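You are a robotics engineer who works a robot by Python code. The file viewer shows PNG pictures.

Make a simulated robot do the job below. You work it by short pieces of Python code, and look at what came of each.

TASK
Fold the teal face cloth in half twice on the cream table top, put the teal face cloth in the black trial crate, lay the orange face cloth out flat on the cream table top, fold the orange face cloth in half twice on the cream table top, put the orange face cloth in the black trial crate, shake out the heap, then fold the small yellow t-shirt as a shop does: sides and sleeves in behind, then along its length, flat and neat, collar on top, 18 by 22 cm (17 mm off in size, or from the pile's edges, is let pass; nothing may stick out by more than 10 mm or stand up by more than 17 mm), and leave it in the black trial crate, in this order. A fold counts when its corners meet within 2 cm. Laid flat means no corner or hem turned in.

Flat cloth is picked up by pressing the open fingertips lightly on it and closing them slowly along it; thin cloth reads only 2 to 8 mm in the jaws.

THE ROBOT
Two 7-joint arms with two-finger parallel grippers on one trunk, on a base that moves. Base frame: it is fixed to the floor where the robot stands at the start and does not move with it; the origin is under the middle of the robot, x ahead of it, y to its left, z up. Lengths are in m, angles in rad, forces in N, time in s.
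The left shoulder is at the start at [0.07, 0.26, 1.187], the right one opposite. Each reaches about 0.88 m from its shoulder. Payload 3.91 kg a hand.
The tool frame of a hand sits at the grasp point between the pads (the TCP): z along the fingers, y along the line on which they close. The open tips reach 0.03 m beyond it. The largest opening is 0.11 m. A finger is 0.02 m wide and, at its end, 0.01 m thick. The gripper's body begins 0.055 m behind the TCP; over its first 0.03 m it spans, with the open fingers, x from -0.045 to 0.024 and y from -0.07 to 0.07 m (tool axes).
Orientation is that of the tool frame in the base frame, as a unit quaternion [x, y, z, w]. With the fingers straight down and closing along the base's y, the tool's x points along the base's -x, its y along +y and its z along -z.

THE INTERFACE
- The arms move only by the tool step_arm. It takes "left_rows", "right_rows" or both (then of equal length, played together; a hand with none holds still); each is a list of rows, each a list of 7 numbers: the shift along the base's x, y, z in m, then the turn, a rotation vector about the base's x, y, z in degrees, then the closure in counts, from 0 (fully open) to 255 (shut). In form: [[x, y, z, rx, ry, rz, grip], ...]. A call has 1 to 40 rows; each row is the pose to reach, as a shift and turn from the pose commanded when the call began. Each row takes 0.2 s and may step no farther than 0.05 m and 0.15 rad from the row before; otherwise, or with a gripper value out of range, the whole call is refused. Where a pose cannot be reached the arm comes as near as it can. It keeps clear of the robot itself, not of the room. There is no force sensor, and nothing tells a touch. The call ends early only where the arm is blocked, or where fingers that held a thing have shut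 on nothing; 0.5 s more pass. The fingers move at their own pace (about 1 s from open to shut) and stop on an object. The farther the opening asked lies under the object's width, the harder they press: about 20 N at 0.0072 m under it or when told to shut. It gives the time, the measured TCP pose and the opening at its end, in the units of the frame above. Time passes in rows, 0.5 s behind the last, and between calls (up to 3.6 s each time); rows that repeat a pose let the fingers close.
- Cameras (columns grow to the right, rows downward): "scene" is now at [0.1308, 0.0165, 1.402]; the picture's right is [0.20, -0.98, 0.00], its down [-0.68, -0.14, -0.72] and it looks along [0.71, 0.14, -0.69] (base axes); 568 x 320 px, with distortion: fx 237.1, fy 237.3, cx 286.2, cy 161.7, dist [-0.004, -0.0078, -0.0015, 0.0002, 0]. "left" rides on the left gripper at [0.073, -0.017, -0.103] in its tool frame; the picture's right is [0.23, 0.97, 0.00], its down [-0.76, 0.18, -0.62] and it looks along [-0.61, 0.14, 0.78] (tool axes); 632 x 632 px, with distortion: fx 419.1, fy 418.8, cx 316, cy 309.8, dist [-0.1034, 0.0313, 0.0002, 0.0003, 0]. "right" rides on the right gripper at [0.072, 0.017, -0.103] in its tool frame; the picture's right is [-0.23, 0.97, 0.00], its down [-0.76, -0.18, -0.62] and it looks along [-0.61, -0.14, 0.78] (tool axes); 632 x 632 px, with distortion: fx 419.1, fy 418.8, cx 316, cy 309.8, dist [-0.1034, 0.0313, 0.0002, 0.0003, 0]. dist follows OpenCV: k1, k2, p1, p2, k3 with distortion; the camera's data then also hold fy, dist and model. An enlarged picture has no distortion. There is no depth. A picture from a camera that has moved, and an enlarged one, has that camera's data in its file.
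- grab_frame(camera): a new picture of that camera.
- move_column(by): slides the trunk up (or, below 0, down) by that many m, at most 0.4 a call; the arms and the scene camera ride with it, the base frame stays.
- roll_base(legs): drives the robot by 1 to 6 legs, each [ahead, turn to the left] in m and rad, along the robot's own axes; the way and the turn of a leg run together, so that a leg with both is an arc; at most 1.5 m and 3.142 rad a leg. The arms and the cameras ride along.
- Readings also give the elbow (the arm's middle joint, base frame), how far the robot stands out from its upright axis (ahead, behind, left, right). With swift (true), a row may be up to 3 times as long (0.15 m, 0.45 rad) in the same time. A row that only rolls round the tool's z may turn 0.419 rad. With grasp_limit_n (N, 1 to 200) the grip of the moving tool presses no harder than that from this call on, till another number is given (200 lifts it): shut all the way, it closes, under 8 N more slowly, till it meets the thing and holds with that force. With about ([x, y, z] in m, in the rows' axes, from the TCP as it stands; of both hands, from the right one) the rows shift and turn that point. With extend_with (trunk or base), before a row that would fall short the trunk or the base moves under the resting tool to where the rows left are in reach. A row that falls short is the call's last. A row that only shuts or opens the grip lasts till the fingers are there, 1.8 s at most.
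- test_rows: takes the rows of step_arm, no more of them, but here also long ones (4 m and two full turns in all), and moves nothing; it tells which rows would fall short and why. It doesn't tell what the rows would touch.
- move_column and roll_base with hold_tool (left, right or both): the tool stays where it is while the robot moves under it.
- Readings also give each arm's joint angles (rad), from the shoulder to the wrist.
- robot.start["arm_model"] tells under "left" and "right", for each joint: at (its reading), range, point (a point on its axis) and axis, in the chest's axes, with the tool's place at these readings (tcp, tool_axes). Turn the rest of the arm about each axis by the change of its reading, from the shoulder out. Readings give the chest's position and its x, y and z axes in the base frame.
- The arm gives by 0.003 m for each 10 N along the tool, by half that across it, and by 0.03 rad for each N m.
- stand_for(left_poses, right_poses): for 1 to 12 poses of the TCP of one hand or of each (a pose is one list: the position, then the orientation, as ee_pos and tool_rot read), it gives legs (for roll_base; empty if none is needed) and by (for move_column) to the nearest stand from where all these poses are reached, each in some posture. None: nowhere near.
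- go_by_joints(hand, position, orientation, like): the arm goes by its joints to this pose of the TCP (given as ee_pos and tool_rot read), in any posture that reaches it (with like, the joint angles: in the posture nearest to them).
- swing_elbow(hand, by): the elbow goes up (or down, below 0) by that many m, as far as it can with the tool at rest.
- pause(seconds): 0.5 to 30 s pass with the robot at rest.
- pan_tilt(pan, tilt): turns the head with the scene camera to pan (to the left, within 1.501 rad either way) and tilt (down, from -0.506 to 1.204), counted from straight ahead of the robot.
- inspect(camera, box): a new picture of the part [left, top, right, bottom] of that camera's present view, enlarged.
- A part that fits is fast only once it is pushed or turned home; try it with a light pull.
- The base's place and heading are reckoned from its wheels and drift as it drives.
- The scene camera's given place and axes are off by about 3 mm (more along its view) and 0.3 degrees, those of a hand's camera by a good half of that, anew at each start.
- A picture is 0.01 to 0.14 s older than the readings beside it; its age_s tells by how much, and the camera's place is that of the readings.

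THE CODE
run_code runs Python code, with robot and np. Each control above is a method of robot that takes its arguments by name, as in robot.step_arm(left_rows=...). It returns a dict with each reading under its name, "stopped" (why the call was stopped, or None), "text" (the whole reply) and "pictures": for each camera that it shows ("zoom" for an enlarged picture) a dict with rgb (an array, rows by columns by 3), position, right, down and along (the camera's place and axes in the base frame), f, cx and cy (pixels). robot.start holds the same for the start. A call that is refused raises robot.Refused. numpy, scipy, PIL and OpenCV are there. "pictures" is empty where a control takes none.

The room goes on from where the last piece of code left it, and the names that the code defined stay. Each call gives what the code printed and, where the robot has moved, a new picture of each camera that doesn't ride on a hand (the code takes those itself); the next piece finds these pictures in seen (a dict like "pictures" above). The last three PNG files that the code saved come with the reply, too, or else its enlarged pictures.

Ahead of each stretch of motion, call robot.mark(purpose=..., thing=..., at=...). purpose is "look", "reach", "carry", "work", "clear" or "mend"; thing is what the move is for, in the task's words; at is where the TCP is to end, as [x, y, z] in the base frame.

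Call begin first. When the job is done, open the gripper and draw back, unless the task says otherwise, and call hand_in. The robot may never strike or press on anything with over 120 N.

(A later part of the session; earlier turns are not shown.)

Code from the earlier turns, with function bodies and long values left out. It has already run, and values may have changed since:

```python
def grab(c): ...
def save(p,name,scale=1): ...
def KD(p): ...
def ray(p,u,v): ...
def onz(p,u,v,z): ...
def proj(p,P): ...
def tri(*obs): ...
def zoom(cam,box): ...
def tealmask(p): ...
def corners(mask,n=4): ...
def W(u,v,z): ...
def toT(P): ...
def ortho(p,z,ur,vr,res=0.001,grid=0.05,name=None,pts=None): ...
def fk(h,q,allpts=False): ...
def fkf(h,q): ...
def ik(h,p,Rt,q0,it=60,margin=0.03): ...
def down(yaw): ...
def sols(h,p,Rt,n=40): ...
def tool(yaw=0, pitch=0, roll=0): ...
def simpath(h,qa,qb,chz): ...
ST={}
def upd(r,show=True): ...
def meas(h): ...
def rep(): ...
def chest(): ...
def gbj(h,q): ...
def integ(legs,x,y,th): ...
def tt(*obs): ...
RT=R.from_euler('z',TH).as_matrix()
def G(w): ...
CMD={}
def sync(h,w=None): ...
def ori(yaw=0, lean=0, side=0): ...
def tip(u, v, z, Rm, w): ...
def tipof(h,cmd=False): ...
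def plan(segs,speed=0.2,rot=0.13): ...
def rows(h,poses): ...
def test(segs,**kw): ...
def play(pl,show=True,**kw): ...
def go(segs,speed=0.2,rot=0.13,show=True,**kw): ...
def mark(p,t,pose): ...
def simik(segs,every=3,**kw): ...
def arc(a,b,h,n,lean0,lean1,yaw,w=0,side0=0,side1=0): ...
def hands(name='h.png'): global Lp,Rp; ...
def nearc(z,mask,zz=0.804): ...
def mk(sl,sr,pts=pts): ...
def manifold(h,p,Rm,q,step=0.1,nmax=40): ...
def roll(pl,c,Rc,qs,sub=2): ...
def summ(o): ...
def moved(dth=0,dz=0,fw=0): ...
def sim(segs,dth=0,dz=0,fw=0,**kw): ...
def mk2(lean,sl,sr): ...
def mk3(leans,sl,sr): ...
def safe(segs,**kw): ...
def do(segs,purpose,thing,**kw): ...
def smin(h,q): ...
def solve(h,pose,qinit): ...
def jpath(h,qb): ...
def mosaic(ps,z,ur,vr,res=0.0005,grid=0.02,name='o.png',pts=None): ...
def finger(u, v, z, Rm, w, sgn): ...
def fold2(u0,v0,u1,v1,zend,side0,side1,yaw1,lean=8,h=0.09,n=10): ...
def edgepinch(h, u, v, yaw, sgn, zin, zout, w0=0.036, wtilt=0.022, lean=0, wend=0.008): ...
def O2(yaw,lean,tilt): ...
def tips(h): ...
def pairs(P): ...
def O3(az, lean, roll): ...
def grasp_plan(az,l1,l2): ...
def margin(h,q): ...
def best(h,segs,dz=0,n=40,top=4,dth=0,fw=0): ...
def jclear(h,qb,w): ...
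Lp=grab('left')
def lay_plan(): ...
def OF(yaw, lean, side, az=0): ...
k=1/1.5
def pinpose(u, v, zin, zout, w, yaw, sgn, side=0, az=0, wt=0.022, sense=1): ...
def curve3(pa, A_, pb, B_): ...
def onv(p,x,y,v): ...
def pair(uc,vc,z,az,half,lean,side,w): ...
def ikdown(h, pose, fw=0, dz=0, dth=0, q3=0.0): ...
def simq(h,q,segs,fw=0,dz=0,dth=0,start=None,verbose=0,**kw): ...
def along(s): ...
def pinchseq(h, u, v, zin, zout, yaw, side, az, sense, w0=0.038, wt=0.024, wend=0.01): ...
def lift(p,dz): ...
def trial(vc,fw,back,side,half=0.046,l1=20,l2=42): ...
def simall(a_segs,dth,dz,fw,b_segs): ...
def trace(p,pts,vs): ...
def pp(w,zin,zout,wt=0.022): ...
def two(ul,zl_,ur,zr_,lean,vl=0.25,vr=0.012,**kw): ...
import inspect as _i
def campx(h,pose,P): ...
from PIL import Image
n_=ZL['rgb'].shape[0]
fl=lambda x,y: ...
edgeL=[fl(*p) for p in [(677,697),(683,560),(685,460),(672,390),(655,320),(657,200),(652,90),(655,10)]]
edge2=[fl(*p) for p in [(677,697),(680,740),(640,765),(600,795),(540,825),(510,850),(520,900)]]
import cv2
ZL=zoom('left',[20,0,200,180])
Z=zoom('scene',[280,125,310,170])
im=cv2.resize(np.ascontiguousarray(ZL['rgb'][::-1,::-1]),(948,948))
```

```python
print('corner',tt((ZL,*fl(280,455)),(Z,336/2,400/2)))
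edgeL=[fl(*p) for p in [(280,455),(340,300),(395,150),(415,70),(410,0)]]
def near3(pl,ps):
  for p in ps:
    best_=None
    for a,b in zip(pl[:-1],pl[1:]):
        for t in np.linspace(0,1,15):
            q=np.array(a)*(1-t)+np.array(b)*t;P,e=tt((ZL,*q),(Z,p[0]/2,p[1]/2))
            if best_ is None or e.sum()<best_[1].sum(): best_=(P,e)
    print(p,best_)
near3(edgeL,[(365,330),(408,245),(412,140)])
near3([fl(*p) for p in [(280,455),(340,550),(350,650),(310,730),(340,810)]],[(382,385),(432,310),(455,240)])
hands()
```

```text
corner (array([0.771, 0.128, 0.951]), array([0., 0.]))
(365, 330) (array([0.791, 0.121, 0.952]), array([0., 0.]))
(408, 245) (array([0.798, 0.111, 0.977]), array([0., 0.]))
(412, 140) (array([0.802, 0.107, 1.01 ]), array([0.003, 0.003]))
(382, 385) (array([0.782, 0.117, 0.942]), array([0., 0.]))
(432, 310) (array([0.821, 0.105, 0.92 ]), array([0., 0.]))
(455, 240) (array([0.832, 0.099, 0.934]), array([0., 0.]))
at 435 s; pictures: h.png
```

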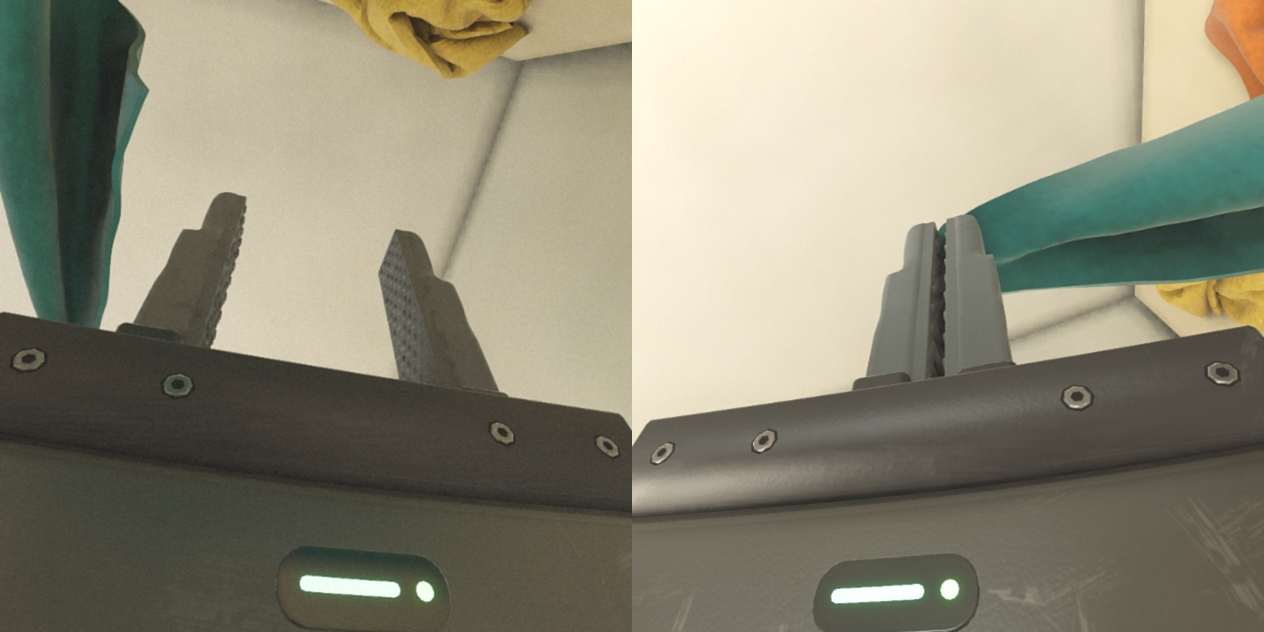

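```python
Rg=OF(0,68,0,-20);dT=RT.T@Rg[:,2]
tg=np.array([0.797,0.117,0.950])
pre=tg-0.055*dT
s=[dict(L=tip(*pre,Rg,0.055))]
s2=[dict(L=tip(*tg,Rg,0.055),v=0.08)]
if safe(s+s2):
    robot.mark(purpose='reach',thing='teal face cloth',at=list(map(float,s2[-1]['L'][0])))
    go(s,speed=0.15)
    ZL=zoom('left',[170,70,470,370]);Z=zoom('scene',[265,125,315,185])
    im=cv2.resize(np.ascontiguousarray(ZL['rgb'][::-1,::-1]),(948,948));Image.fromarray(im).save('l.png');save(Z,'z.png',2)
```

```text
l q2min 0.03 elb v 0.362..0.386 q5 0.28..0.62 q6 -0.54..-0.33 q7 -0.10..0.13 emax 0.0001 end [ 0.174  0.033 -0.682  1.486  0.284 -0.454  0.13 ]
7 rows: every row is in reach
l tcpT [0.7232, 0.1442, 0.9818] w 0.0542 elbT [0.311 0.388 1.044] q [0.063, 0.101, -0.709, 1.709, 0.34, -0.536, 0.079]
r tcpT [0.7818, 0.0497, 1.197] w 0.0025 elbT [ 0.628 -0.22   1.386] q [1.525, 0.241, -2.173, 1.974, 0.36, -1.662, 0.216]
t 436.5 base [0.1648, 0.1463, 0.191] chest [0.1635, 0.1473, 1.4204] out [0.63, 0.28, 0.35, 0.4]
l tip [0.7493, 0.1346, 0.9706] err [0.3 0.1 0. ]
at 437 s; pictures: scene, l.png, z.png
```

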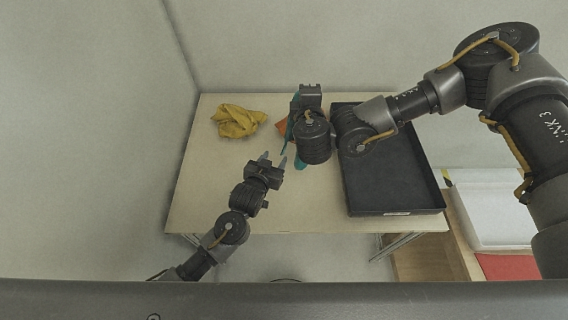

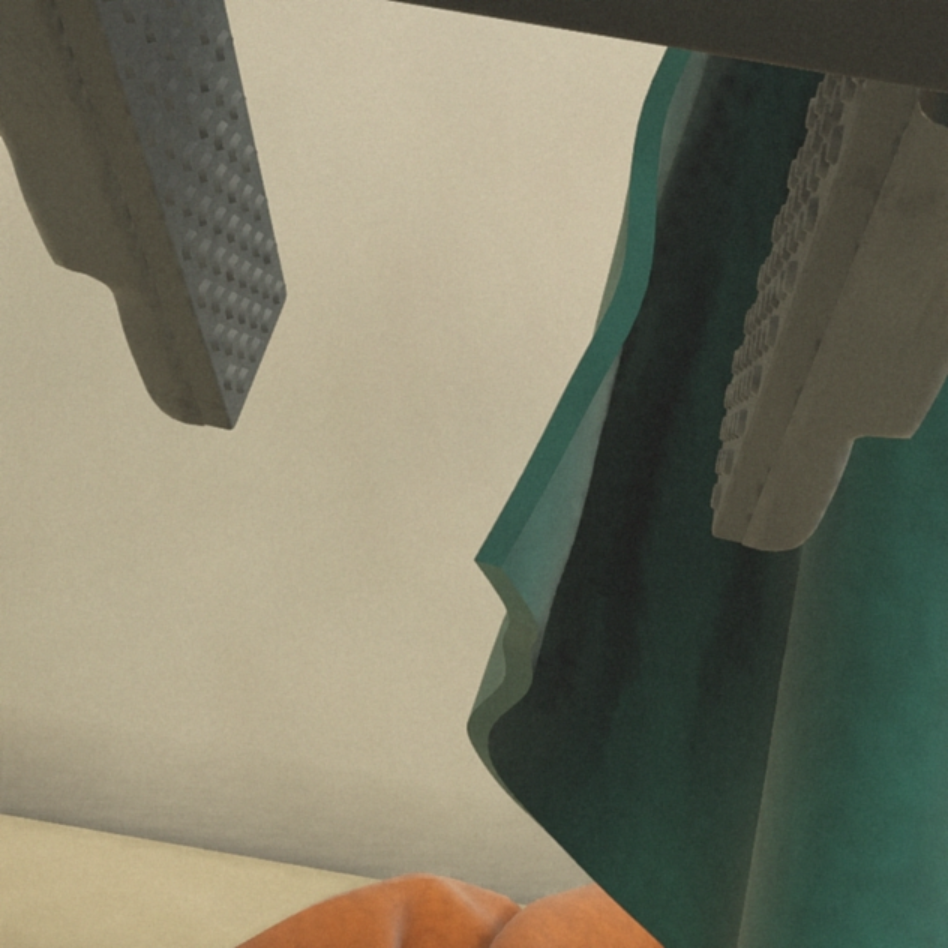

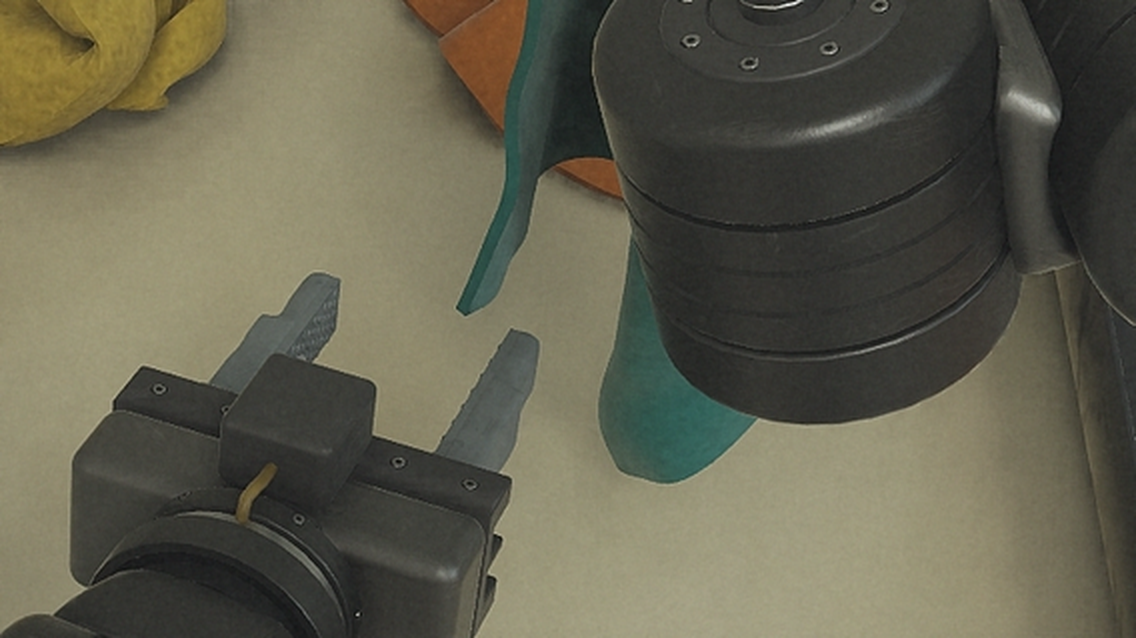

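```python
P,e=tt((ZL,*fl(487,563)),(Z,463/2,311/2));print(P,e)
tg=P+np.array([0.026,-0.011,-0.001])
if e.max()<0.003 and np.linalg.norm(tg-[0.797,0.117,0.950])<0.012:
    go([dict(L=tip(*tg,Rg,0.04),v=0.08),dict(L=tip(*tg,Rg,0),n=1),dict(L=tip(*tg,Rg,0),n=1)])
    hands();Z=zoom('scene',[265,125,315,185]);save(Z,'z.png',1.5)
```

```text
[0.767 0.124 0.951] [0.001 0.001]
l tcpT [0.7676, 0.1226, 0.9619] w 0.0034 elbT [0.35  0.361 1.051] q [0.169, 0.03, -0.693, 1.491, 0.295, -0.452, 0.126]
r tcpT [0.7816, 0.0495, 1.1972] w 0.0025 elbT [ 0.628 -0.22   1.386] q [1.525, 0.241, -2.173, 1.974, 0.36, -1.662, 0.216]
t 439.9 base [0.1648, 0.1463, 0.191] chest [0.1633, 0.1472, 1.4204] out [0.63, 0.28, 0.33, 0.4]
l tip [0.7937, 0.113, 0.9508] err [ 0.3 -0.5  0.5]
at 440 s; pictures: scene, h.png, z.png
```

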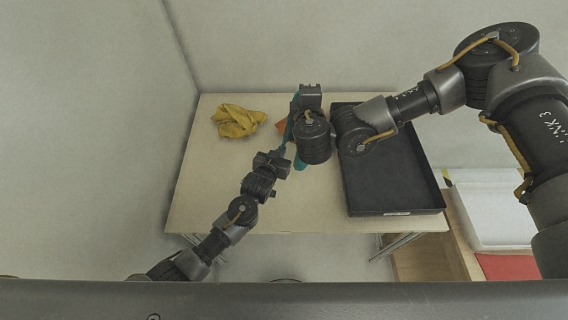

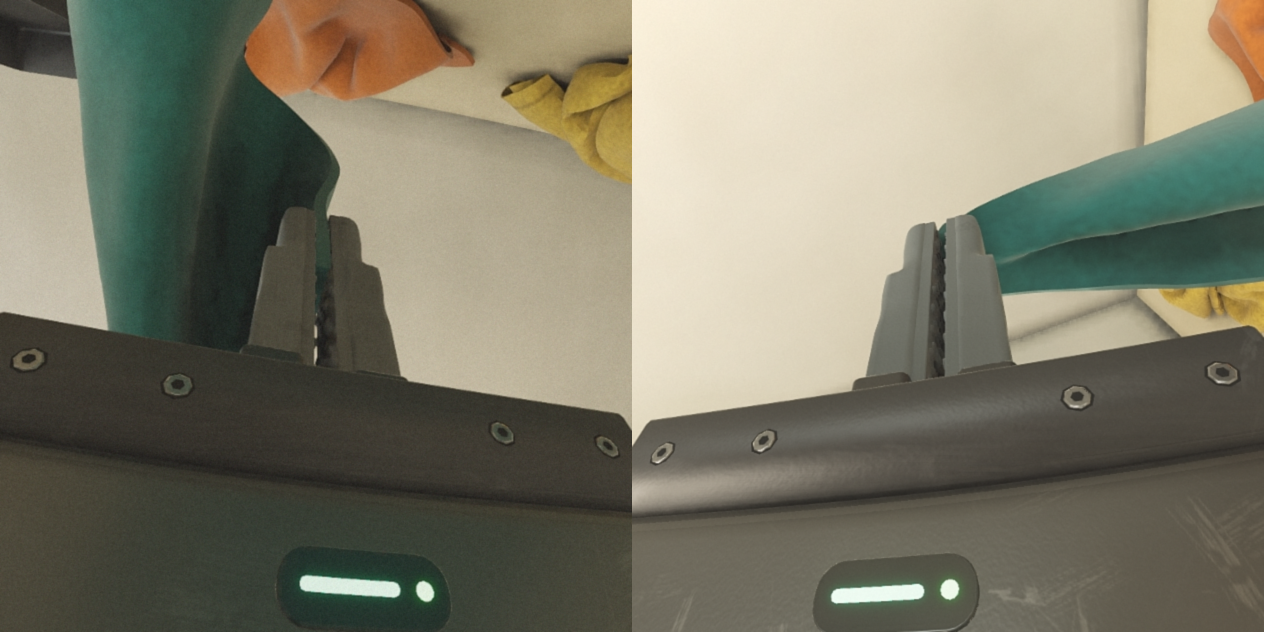

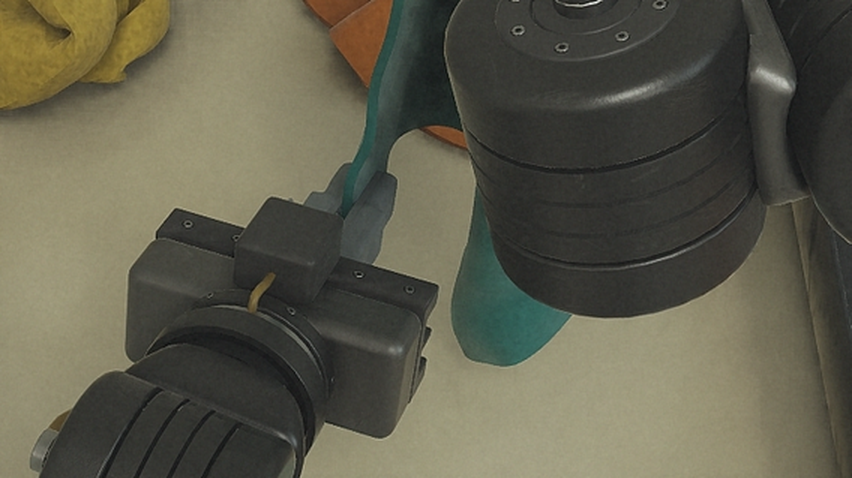

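```python
def arcpose(a,uc,vc,zc,half):  # a: angle of the line left->right above level
    a=np.radians(a);d=np.array([0,-np.cos(a),np.sin(a)])*half;c=np.array([uc,vc,zc]);return c-d,c+d
s=[]
for a,uc,zc,half,yl,ll,azl,lr in ((55,0.79,1.075,0.113,-25,68,-12,72),(28,0.76,1.08,0.112,-58,65,-5,68),(0,0.73,1.085,0.116,-90,62,0,62)):
    pl_,pr_=arcpose(a,uc,0.09+0.035*(1-a/75),zc,half)
    s.append(dict(L=tip(*pl_,OF(yl,ll,0,azl),0),R=tip(*pr_,OF(90,lr,0,0),0)))
if safe(s):
    robot.mark(purpose='mend',thing='teal face cloth',at=list(map(float,s[-1]['L'][0])))
    go(s,speed=0.15);hands();Z=zoom('scene',[200,90,360,220]);save(Z,'z.png',2)
```

```text
l q2min 0.05 elb v 0.370..0.425 q5 0.35..1.44 q6 -0.97..-0.50 q7 -2.23..0.03 emax 0.0003 end [ 0.225  0.092 -0.909  2.135  1.436 -0.963 -2.227]
   r q2min 0.25 elb v -0.247..-0.222 q5 0.36..0.38 q6 -1.68..-1.66 q7 0.23..0.32 emax 0.0002 end [ 1.401  0.309 -2.293  2.111  0.378 -1.671  0.3  ]
14 rows: every row is in reach
l tcpT [0.7033, 0.2408, 1.0989] w 0.0034 elbT [0.349 0.361 1.05 ] q [0.173, 0.04, -0.82, 2.143, 1.351, -0.949, -2.251]
r tcpT [0.7039, 0.0085, 1.0991] w 0.0025 elbT [ 0.608 -0.258  1.326] q [1.363, 0.342, -2.215, 2.114, 0.298, -1.672, 0.298]
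t 443.6 base [0.1648, 0.1463, 0.191] chest [0.1633, 0.1468, 1.4196] out [0.55, 0.28, 0.33, 0.44]
l tip [0.7298, 0.2408, 1.0848] err [-0.2 -0.2 -0.2]
r tip [0.7302, 0.0083, 1.0848] err [ 0.2 -0.7 -0.2]
at 445 s; pictures: scene, h.png, z.png
```

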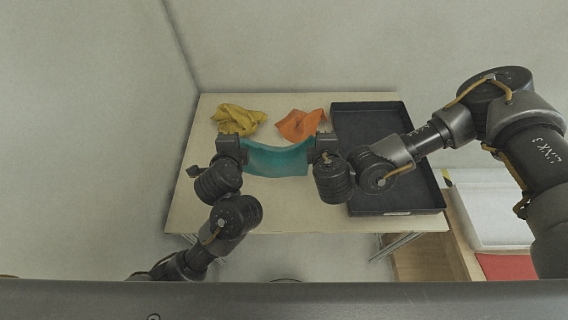

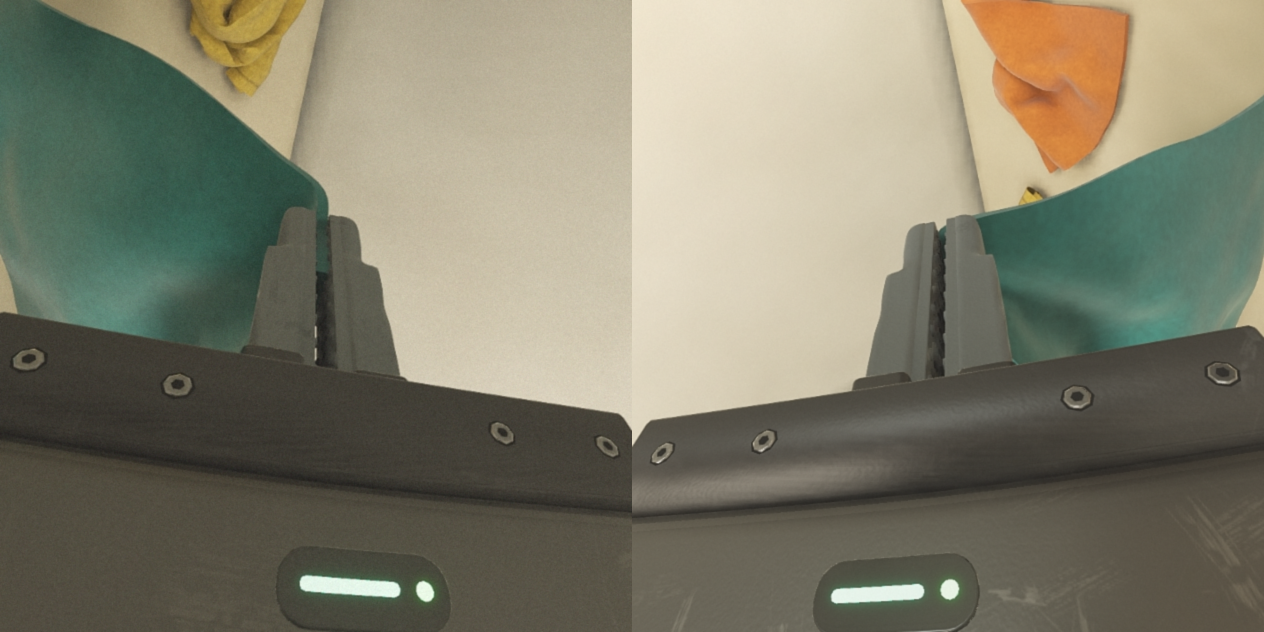

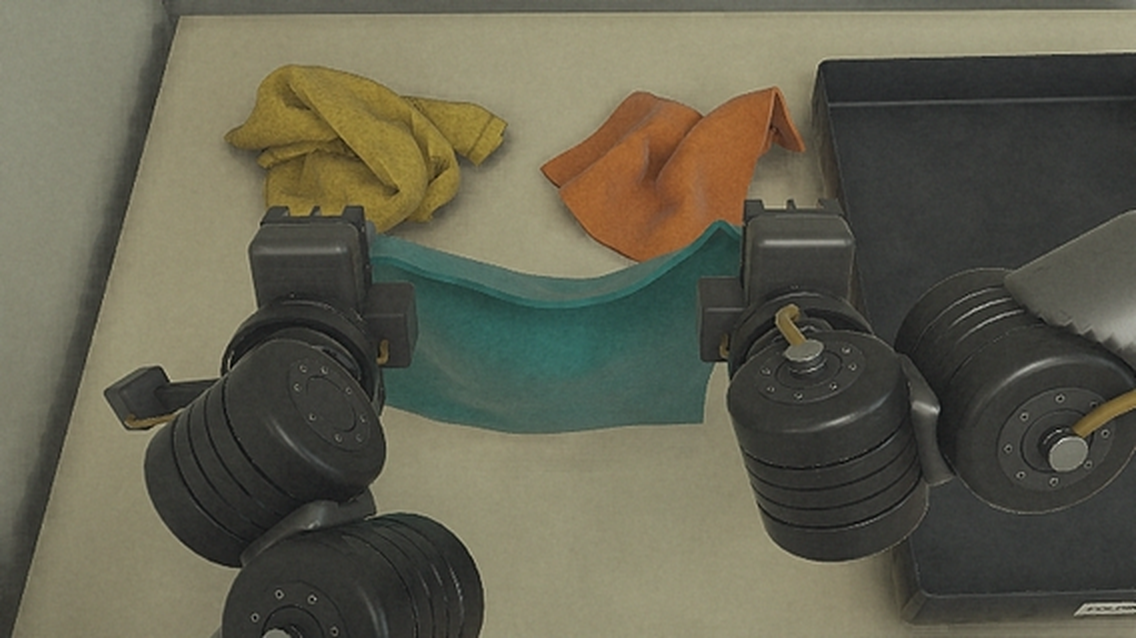

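```python
for p in ((703,423),(620,425),(520,433),(450,425),(385,408)):
    print(p,[toT(onz(Z,p[0]/2,p[1]/2,z)) for z in (0.825,0.84)])
ZR=zoom('right',[260,160,400,300]);ZL=zoom('left',[250,160,390,300])
Image.fromarray(np.hstack([ZL['rgb'],ZR['rgb']])).save('z.png')
```

```text
(703, 423) [array([0.75 , 0.022, 0.825]), array([0.741, 0.023, 0.84 ])]
(620, 425) [array([0.749, 0.086, 0.825]), array([0.741, 0.087, 0.84 ])]
(520, 433) [array([0.743, 0.164, 0.825]), array([0.735, 0.163, 0.84 ])]
(450, 425) [array([0.751, 0.218, 0.825]), array([0.742, 0.216, 0.84 ])]
(385, 408) [array([0.767, 0.27 , 0.825]), array([0.758, 0.267, 0.84 ])]
at 446 s; pictures: z.png
```

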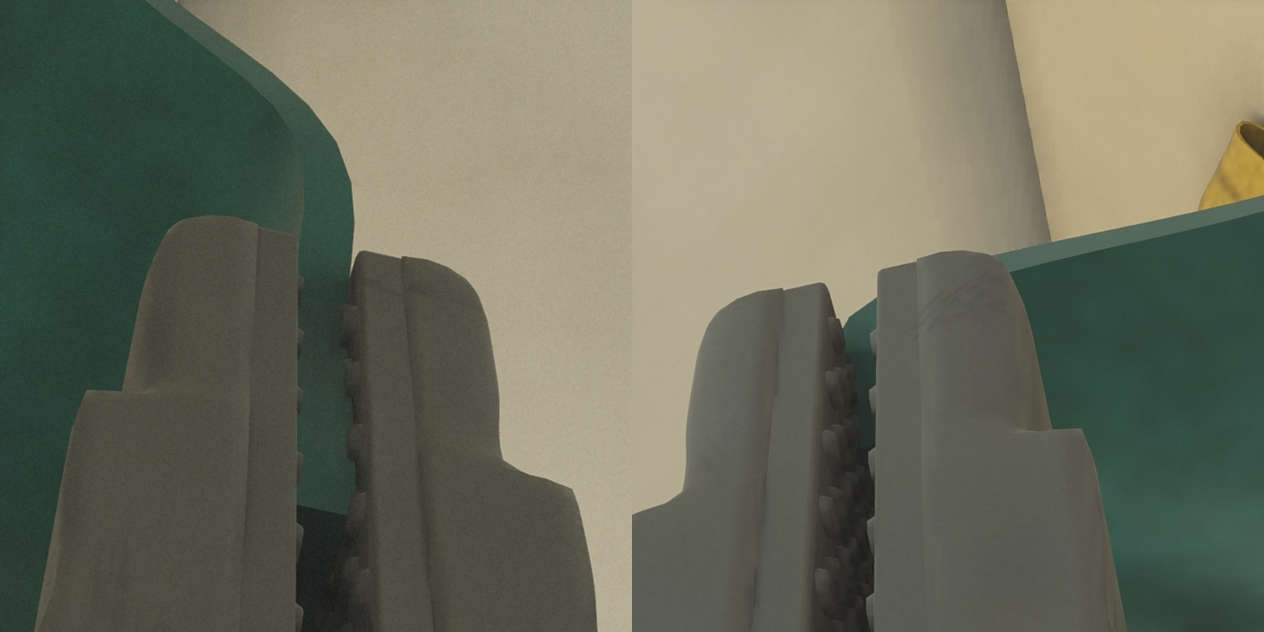

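```python
vl_,vr_=0.246,0.007
T2=lambda u,z,lean,dzl=-0.017,dul=0.0,**kw: two(u+dul,z+dzl,u,z,lean,vl_,vr_,**kw)
sA=[T2(0.715,1.075,60),T2(0.71,1.05,58,v=0.1)]
sB=[T2(0.755,1.0,56,v=0.12),T2(0.80,0.935,54,v=0.12)]
sC=[T2(0.79,0.90,52),T2(0.74,0.865,50,-0.005,0.012),T2(0.70,0.83,48,0,0.015),T2(0.695,0.817,48,0,0.015)]
safe(sA+sB+sC)
```

```text
l q2min 0.09 elb v 0.381..0.425 q5 0.51..1.31 q6 -0.96..-0.69 q7 -2.16..-1.22 emax 0.0002 end [ 0.068  0.179 -0.803  1.451  0.573 -0.688 -1.225]
   r q2min 0.27 elb v -0.272..-0.229 q5 0.20..0.41 q6 -1.68..-1.15 q7 0.12..0.32 emax 0.0003 end [ 0.843  0.268 -2.163  1.447  0.405 -1.184  0.187]
16 rows: every row is in reach
at 446 s; pictures: scene
```

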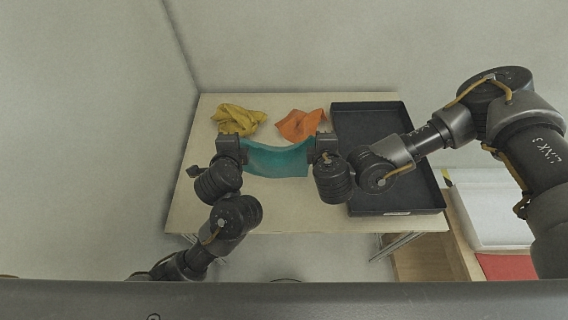

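```python
robot.mark(purpose='work',thing='teal face cloth',at=list(map(float,sB[-1]['L'][0])))
go([T2(0.705,1.072,60,v=0.1),T2(0.705,1.05,58,v=0.08),T2(0.75,1.0,56,v=0.12),T2(0.795,0.935,54,v=0.12)])
hands();Z=zoom('scene',[200,110,360,220]);save(Z,'z.png',2)
```

```text
l tcpT [0.7711, 0.2463, 0.9349] w 0.0031 elbT [0.351 0.389 1.051] q [0.166, 0.101, -0.632, 1.559, 0.541, -0.778, -1.422]
r tcpT [0.7715, 0.0064, 0.952] w 0.0025 elbT [ 0.554 -0.259  1.212] q [0.991, 0.36, -1.906, 1.576, 0.176, -1.204, 0.133]
t 449.4 base [0.1648, 0.1463, 0.191] chest [0.1634, 0.147, 1.4198] out [0.62, 0.28, 0.35, 0.44]
l tip [0.7954, 0.2464, 0.9173] err [ 0.4  0.4 -0.7]
r tip [0.7956, 0.0063, 0.9341] err [ 0.6 -0.7 -0.9]
at 450 s; pictures: scene, h.png, z.png
```

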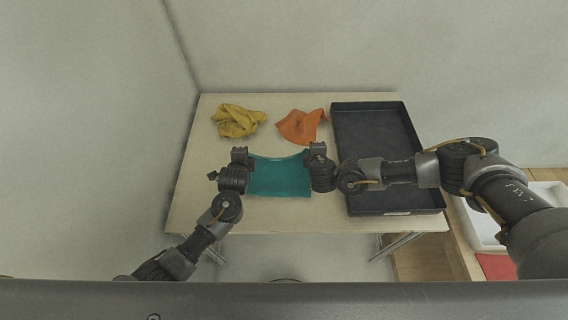

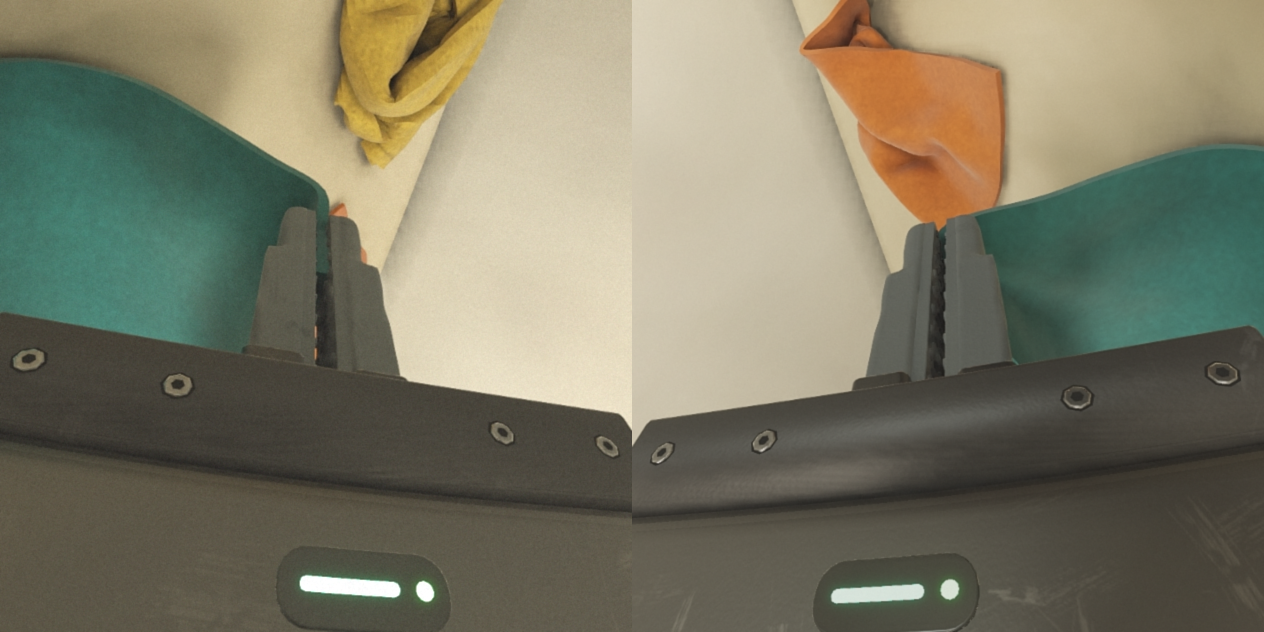

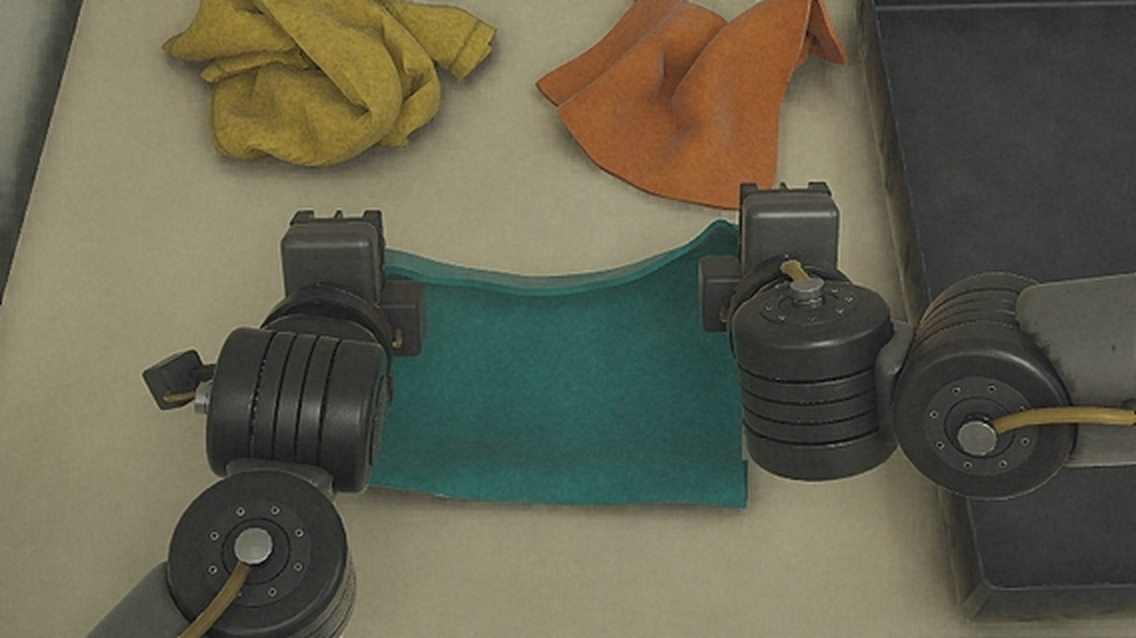

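```python
Z=zoom('scene',[270,170,325,205]);save(Z,'z.png',2)
```

```text
at 450 s; pictures: z.png
```

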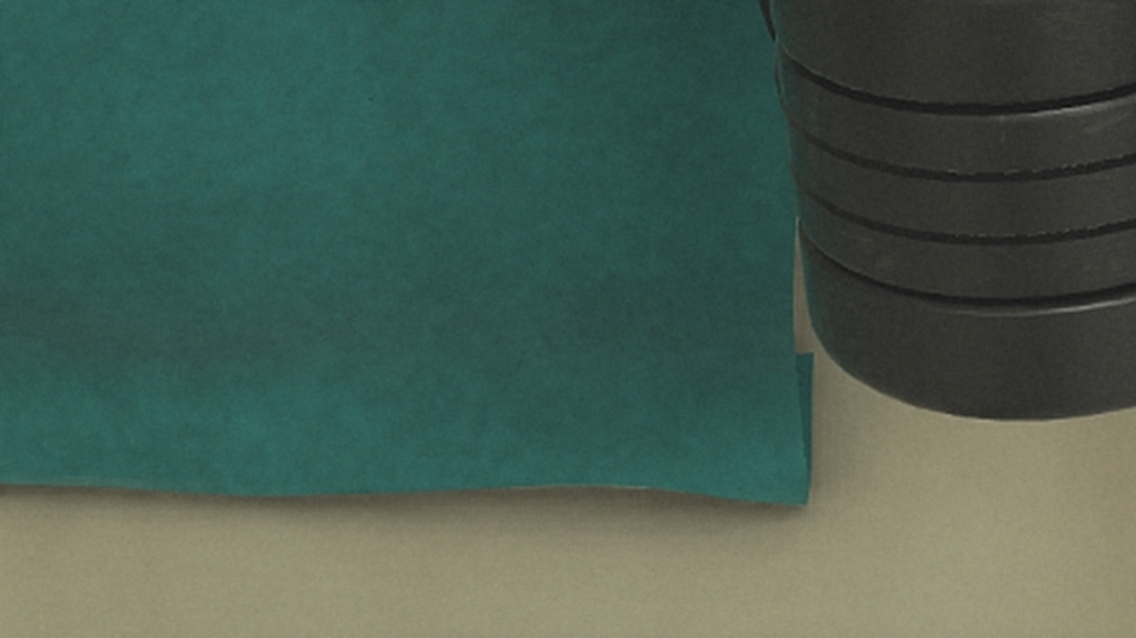

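```python
sA=[T2(0.76,1.0,58),T2(0.70,1.075,62)]
sB=[T2(0.52,1.07,66),T2(0.515,1.0,62),T2(0.60,1.0,58),T2(0.68,0.98,56),T2(0.72,0.935,54),T2(0.70,0.90,52),T2(0.65,0.865,50),T2(0.585,0.817,48,0,0.015)]
for fw in (-0.09,-0.14,-0.18):
    print(fw);sim(sA);sv=dict(CMD)
    c0,R0_=chest();qs={h:np.array(ST[h+'_joint angles']) for h in CMD}
    pl=plan(sA);o=roll(pl,c0,R0_,qs)
    for h in pl: qs[h]=o[h][-1][0];CMD[h]=[pl[h][-1][0]+fw*R0_[:,0],pl[h][-1][1],0]
    summ(roll(plan(sB),c0+fw*R0_[:,0],R0_,qs));CMD.update(sv)
```

```text
-0.09
   l q2min 0.05 elb v 0.368..0.399 q5 0.65..1.17 q6 -0.88..-0.83 q7 -2.15..-1.52 emax 0.0002 end [ 0.02   0.052 -0.776  2.167  1.175 -0.861 -2.146]
   r q2min 0.19 elb v -0.264..-0.209 q5 0.30..0.47 q6 -1.76..-1.32 q7 0.13..0.44 emax 0.0003 end [ 1.469  0.194 -2.483  2.166  0.456 -1.756  0.439]
   l q2min 0.06 elb v 0.373..0.423 q5 0.51..1.19 q6 -0.89..-0.58 q7 -2.17..-1.29 emax 0.0001 end [ 0.004  0.16  -0.767  1.496  0.599 -0.666 -1.299]
   r q2min 0.10 elb v -0.260..-0.173 q5 -0.02..0.35 q6 -1.98..-1.16 q7 0.44..0.93 emax 0.0187 end [ 0.947  0.207 -2.346  1.507  0.24  -1.267  0.518]
-0.14
   l q2min 0.05 elb v 0.368..0.399 q5 0.65..1.17 q6 -0.88..-0.83 q7 -2.15..-1.52 emax 0.0002 end [ 0.02   0.052 -0.776  2.167  1.175 -0.861 -2.146]
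   r q2min 0.19 elb v -0.264..-0.209 q5 0.30..0.47 q6 -1.76..-1.32 q7 0.13..0.44 emax 0.0003 end [ 1.469  0.194 -2.483  2.166  0.456 -1.756  0.439]
   l q2min 0.08 elb v 0.378..0.419 q5 0.40..1.16 q6 -0.89..-0.66 q7 -2.12..-1.25 emax 0.0001 end [ 0.098  0.114 -0.694  1.374  0.491 -0.657 -1.267]
   r q2min 0.10 elb v -0.264..-0.174 q5 -0.04..0.34 q6 -1.93..-1.01 q7 0.31..0.83 emax 0.0003 end [ 0.892  0.251 -2.147  1.383  0.221 -1.125  0.349]
-0.18
   l q2min 0.05 elb v 0.368..0.399 q5 0.65..1.17 q6 -0.88..-0.83 q7 -2.15..-1.52 emax 0.0002 end [ 0.02   0.052 -0.776  2.167  1.175 -0.861 -2.146]
   r q2min 0.19 elb v -0.264..-0.209 q5 0.30..0.47 q6 -1.76..-1.32 q7 0.13..0.44 emax 0.0003 end [ 1.469  0.194 -2.483  2.166  0.456 -1.756  0.439]
   l q2min 0.04 elb v 0.368..0.417 q5 0.32..1.10 q6 -0.89..-0.63 q7 -1.99..-1.23 emax 0.0001 end [ 0.183  0.075 -0.642  1.254  0.414 -0.633 -1.245]
   r q2min 0.14 elb v -0.266..-0.188 q5 -0.06..0.30 q6 -1.80..-0.90 q7 0.25..0.70 emax 0.0003 end [ 0.86   0.25  -2.004  1.265  0.167 -1.014  0.269]
at 450 s; pictures: none, as the robot has not moved
```

```python
robot.mark(purpose='mend',thing='teal face cloth',at=list(map(float,T2(0.52,1.0,66)['L'][0])))
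if safe(sA):
    go(sA,show=False)
    r=robot.roll_base(legs=[[-0.12,0]]);upd(r);sync('left');sync('right')
    sB1=[T2(0.525,1.068,70,v=0.12),T2(0.52,1.01,66,v=0.12)]
    sB2=[T2(0.60,1.0,60),T2(0.68,0.98,56),T2(0.72,0.935,54)]
    if safe(sB1+sB2):
        go(sB1);Z=zoom('scene',[200,140,360,260]);save(Z,'z.png',2)
```

```text
l q2min 0.05 elb v 0.368..0.399 q5 0.65..1.17 q6 -0.88..-0.83 q7 -2.15..-1.52 emax 0.0002 end [ 0.02   0.052 -0.776  2.167  1.175 -0.861 -2.146]
   r q2min 0.19 elb v -0.264..-0.209 q5 0.30..0.47 q6 -1.76..-1.32 q7 0.13..0.44 emax 0.0003 end [ 1.469  0.194 -2.483  2.166  0.456 -1.756  0.439]
5 rows: every row is in reach
l tcpT [0.5553, 0.2465, 1.072] w 0.0031 elbT [0.172 0.364 1.041] q [0.012, 0.038, -0.766, 2.171, 1.175, -0.857, -2.162]
r tcpT [0.5565, 0.0074, 1.0891] w 0.0025 elbT [ 0.494 -0.245  1.328] q [1.374, 0.305, -2.279, 2.173, 0.194, -1.744, 0.469]
t 453.6 base [0.0486, 0.125, 0.186] chest [0.0488, 0.1244, 1.4199] out [0.52, 0.28, 0.33, 0.43]
   l q2min 0.08 elb v 0.379..0.423 q5 0.45..1.14 q6 -0.88..-0.55 q7 -2.10..-1.30 emax 0.0001 end [ 0.281  0.107 -0.651  1.426  0.453 -0.775 -1.3  ]
   r q2min 0.08 elb v -0.258..-0.167 q5 -0.08..0.12 q6 -1.98..-1.10 q7 0.46..0.95 emax 0.0112 end [ 1.113  0.292 -1.989  1.443 -0.076 -1.099  0.461]
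14 rows: right hand would fall short: row 4 (row 4: joint 3, 6 at its end (1 is at the shoulder); short by 0.018 m and 0.017 rad; another posture of the arm reaches the last pose; with extend_with the robot looks for a place from which the rows are in reach)
at 454 s; pictures: scene
```

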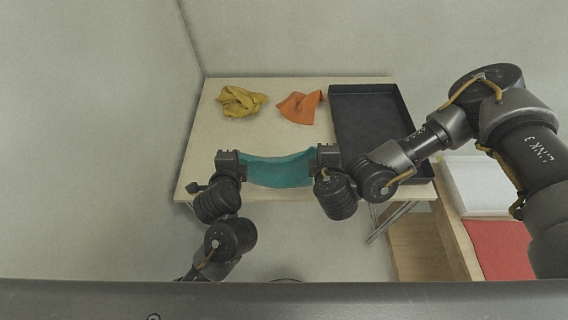

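```python
sB1=[T2(0.53,1.062,58,v=0.12),T2(0.523,1.005,56,v=0.12)]
sB2=[T2(0.60,1.0,56),T2(0.68,0.98,55),T2(0.72,0.935,54)]
if safe(sB1+sB2):
    go(sB1);Z=zoom('scene',[210,130,370,230]);save(Z,'z.png',2);hands()
```

```text
l q2min -0.01 elb v 0.345..0.406 q5 0.45..1.28 q6 -0.91..-0.77 q7 -2.34..-1.33 emax 0.0002 end [ 0.272  0.092 -0.625  1.427  0.45  -0.768 -1.328]
   r q2min 0.22 elb v -0.271..-0.216 q5 0.04..0.19 q6 -1.86..-1.10 q7 0.22..0.66 emax 0.0002 end [ 1.022  0.325 -1.865  1.444  0.045 -1.101  0.232]
13 rows: every row is in reach
l tcpT [0.4983, 0.2468, 1.0054] w 0.0031 elbT [0.106 0.383 1.042] q [-0.159, 0.087, -0.778, 2.133, 1.068, -0.792, -2.014]
r tcpT [0.4984, 0.0071, 1.0221] w 0.0025 elbT [ 0.474 -0.237  1.266] q [1.194, 0.288, -2.251, 2.145, -0.077, -1.784, 0.714]
t 459.6 base [0.0487, 0.125, 0.186] chest [0.0477, 0.1242, 1.4199] out [0.49, 0.28, 0.35, 0.42]
l tip [0.5231, 0.2467, 0.9886] err [0.1 0.7 0.6]
r tip [0.5233, 0.007, 1.0054] err [0.3 0.  0.4]
at 461 s; pictures: scene, z.png, h.png
```

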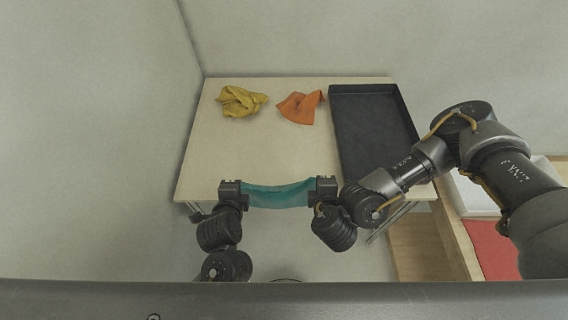

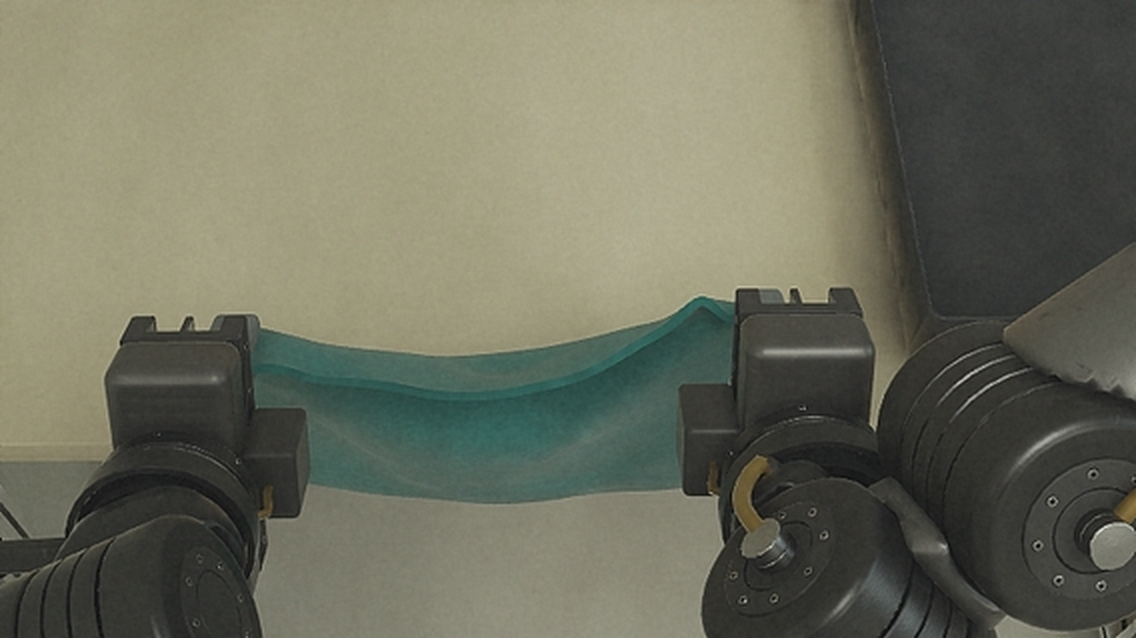

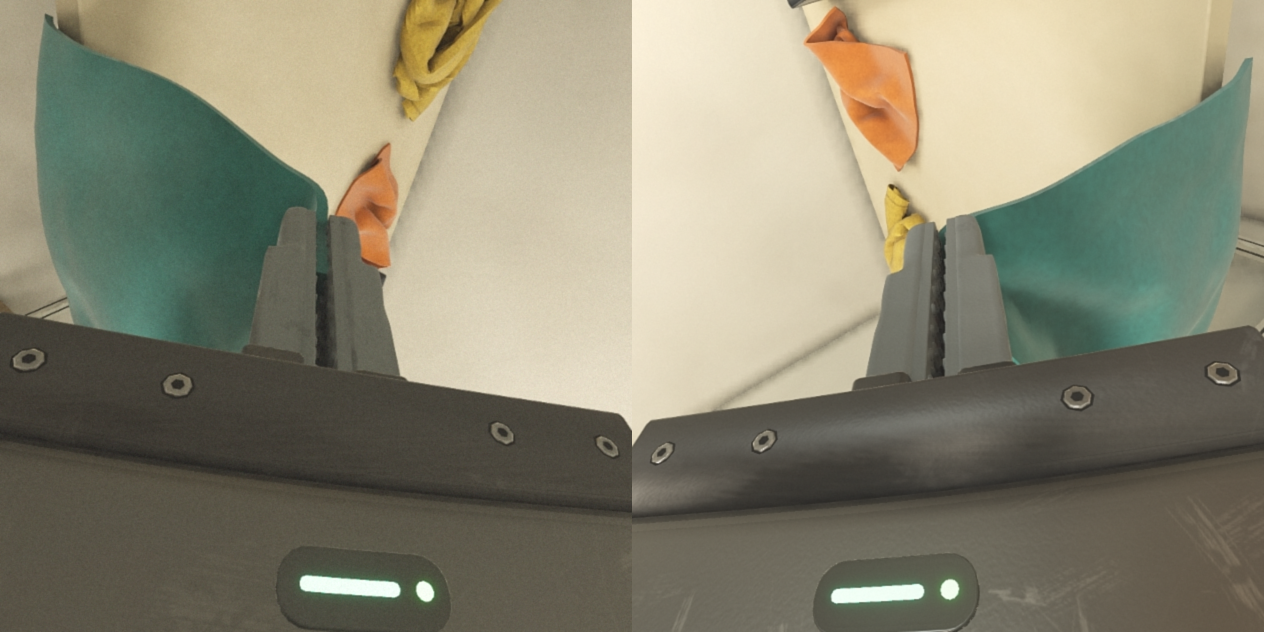

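```python
robot.mark(purpose='work',thing='teal face cloth',at=list(map(float,sB2[-1]['L'][0])))
go(sB2,speed=0.15);Z=zoom('scene',[215,130,355,215]);save(Z,'z.png',2);hands()
```

```text
l tcpT [0.6955, 0.2467, 0.9355] w 0.0031 elbT [0.264 0.374 1.06 ] q [0.25, 0.052, -0.557, 1.424, 0.44, -0.749, -1.401]
r tcpT [0.696, 0.007, 0.9529] w 0.0025 elbT [ 0.464 -0.233  1.245] q [1.114, 0.29, -1.991, 1.438, -0.08, -1.098, 0.466]
t 463.9 base [0.0487, 0.125, 0.186] chest [0.0475, 0.1241, 1.4199] out [0.66, 0.28, 0.33, 0.42]
l tip [0.7198, 0.2468, 0.9179] err [-0.2  0.8 -0.1]
r tip [0.7203, 0.007, 0.9353] err [ 0.3 -0.   0.3]
at 464 s; pictures: scene, z.png, h.png
```

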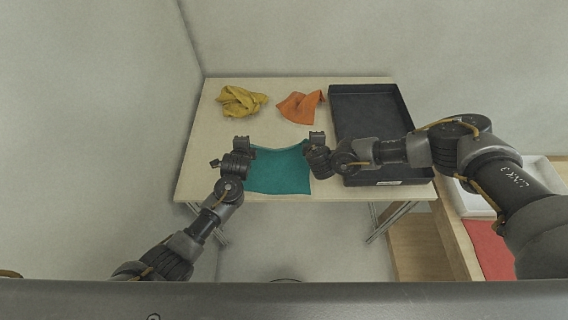

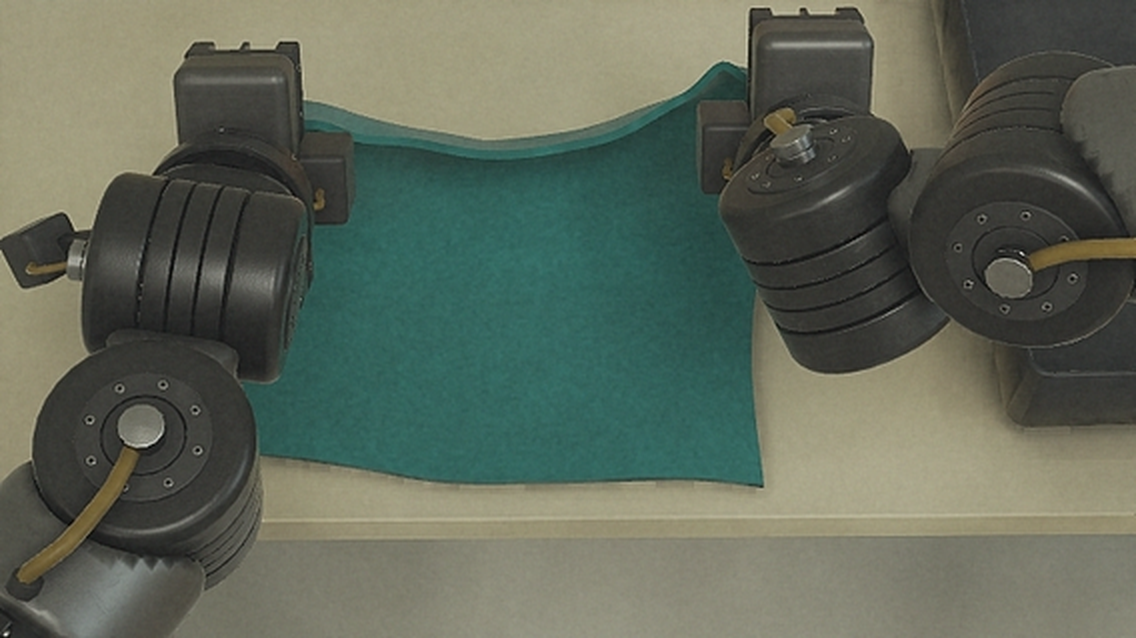

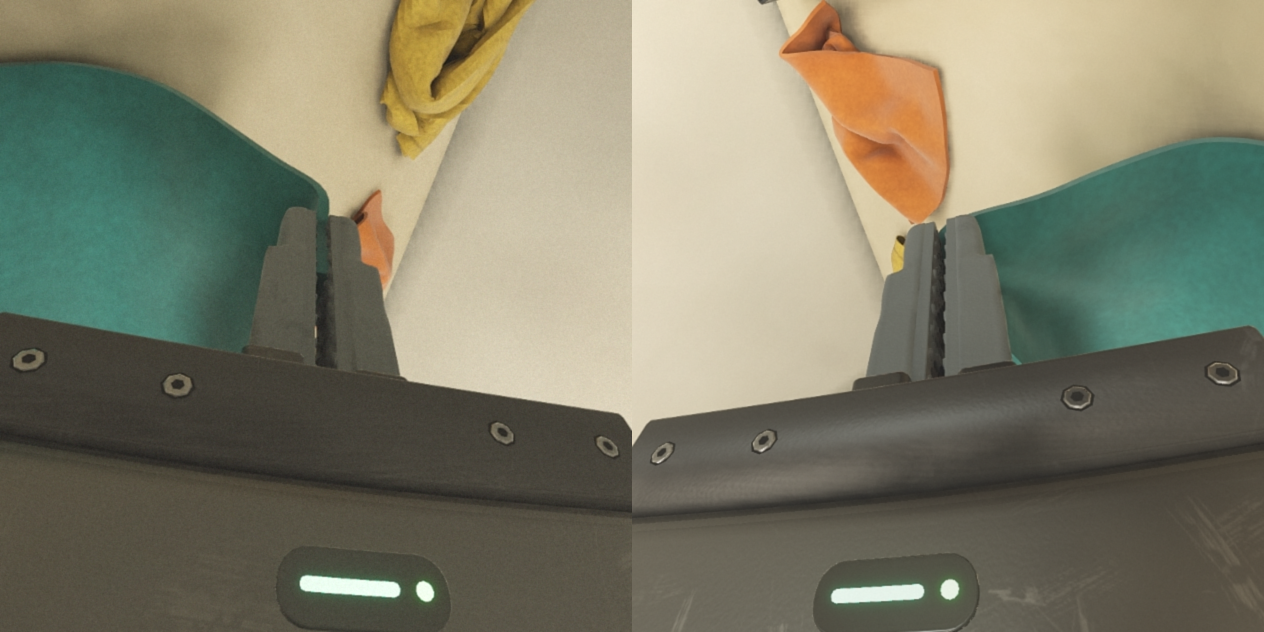

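```python
for p in ((763,486),(640,480),(450,483),(350,466),(265,455),(752,340)):
    print(p,toT(onz(Z,p[0]/2,p[1]/2,0.8035)))
print('edge',toT(onz(Z,500/2,518/2,0.8003)),toT(onz(Z,500/2,538/2,0.8003)))
sC=[T2(0.71,0.905,52,v=0.1),T2(0.665,0.878,50,-0.008,0.008,v=0.1),T2(0.625,0.853,49,-0.003,0.013,v=0.1)]
if safe(sC):
    go(sC);Z=zoom('scene',[215,130,355,215]);save(Z,'z.png',2);hands()
```

```text
(763, 486) [0.565 0.013 0.803]
(640, 480) [0.569 0.074 0.803]
(450, 483) [0.568 0.169 0.803]
(350, 466) [0.578 0.219 0.803]
(265, 455) [0.585 0.263 0.803]
(752, 340) [0.648 0.013 0.803]
edge [0.55  0.144 0.8  ] [0.54  0.144 0.8  ]
   l q2min 0.04 elb v 0.370..0.380 q5 0.41..0.48 q6 -0.73..-0.70 q7 -1.39..-1.37 emax 0.0003 end [ 0.088  0.071 -0.595  1.458  0.482 -0.703 -1.395]
   r q2min 0.26 elb v -0.230..-0.225 q5 -0.07..0.07 q6 -1.17..-1.06 q7 0.47..0.50 emax 0.0003 end [ 1.     0.259 -2.163  1.474  0.068 -1.171  0.499]
8 rows: every row is in reach
l tcpT [0.6149, 0.2471, 0.87] w 0.0031 elbT [0.204 0.382 1.045] q [0.089, 0.077, -0.604, 1.461, 0.49, -0.707, -1.393]
r tcpT [0.6028, 0.0067, 0.8725] w 0.0025 elbT [ 0.442 -0.225  1.204] q [1.002, 0.258, -2.169, 1.473, 0.075, -1.169, 0.499]
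t 466.0 base [0.0487, 0.125, 0.186] chest [0.0474, 0.1242, 1.4199] out [0.57, 0.28, 0.34, 0.41]
l tip [0.6376, 0.2472, 0.8503] err [-0.4  1.2  0.3]
r tip [0.6255, 0.0067, 0.8529] err [ 0.5 -0.3 -0.1]
at 466 s; pictures: scene, z.png, h.png
```

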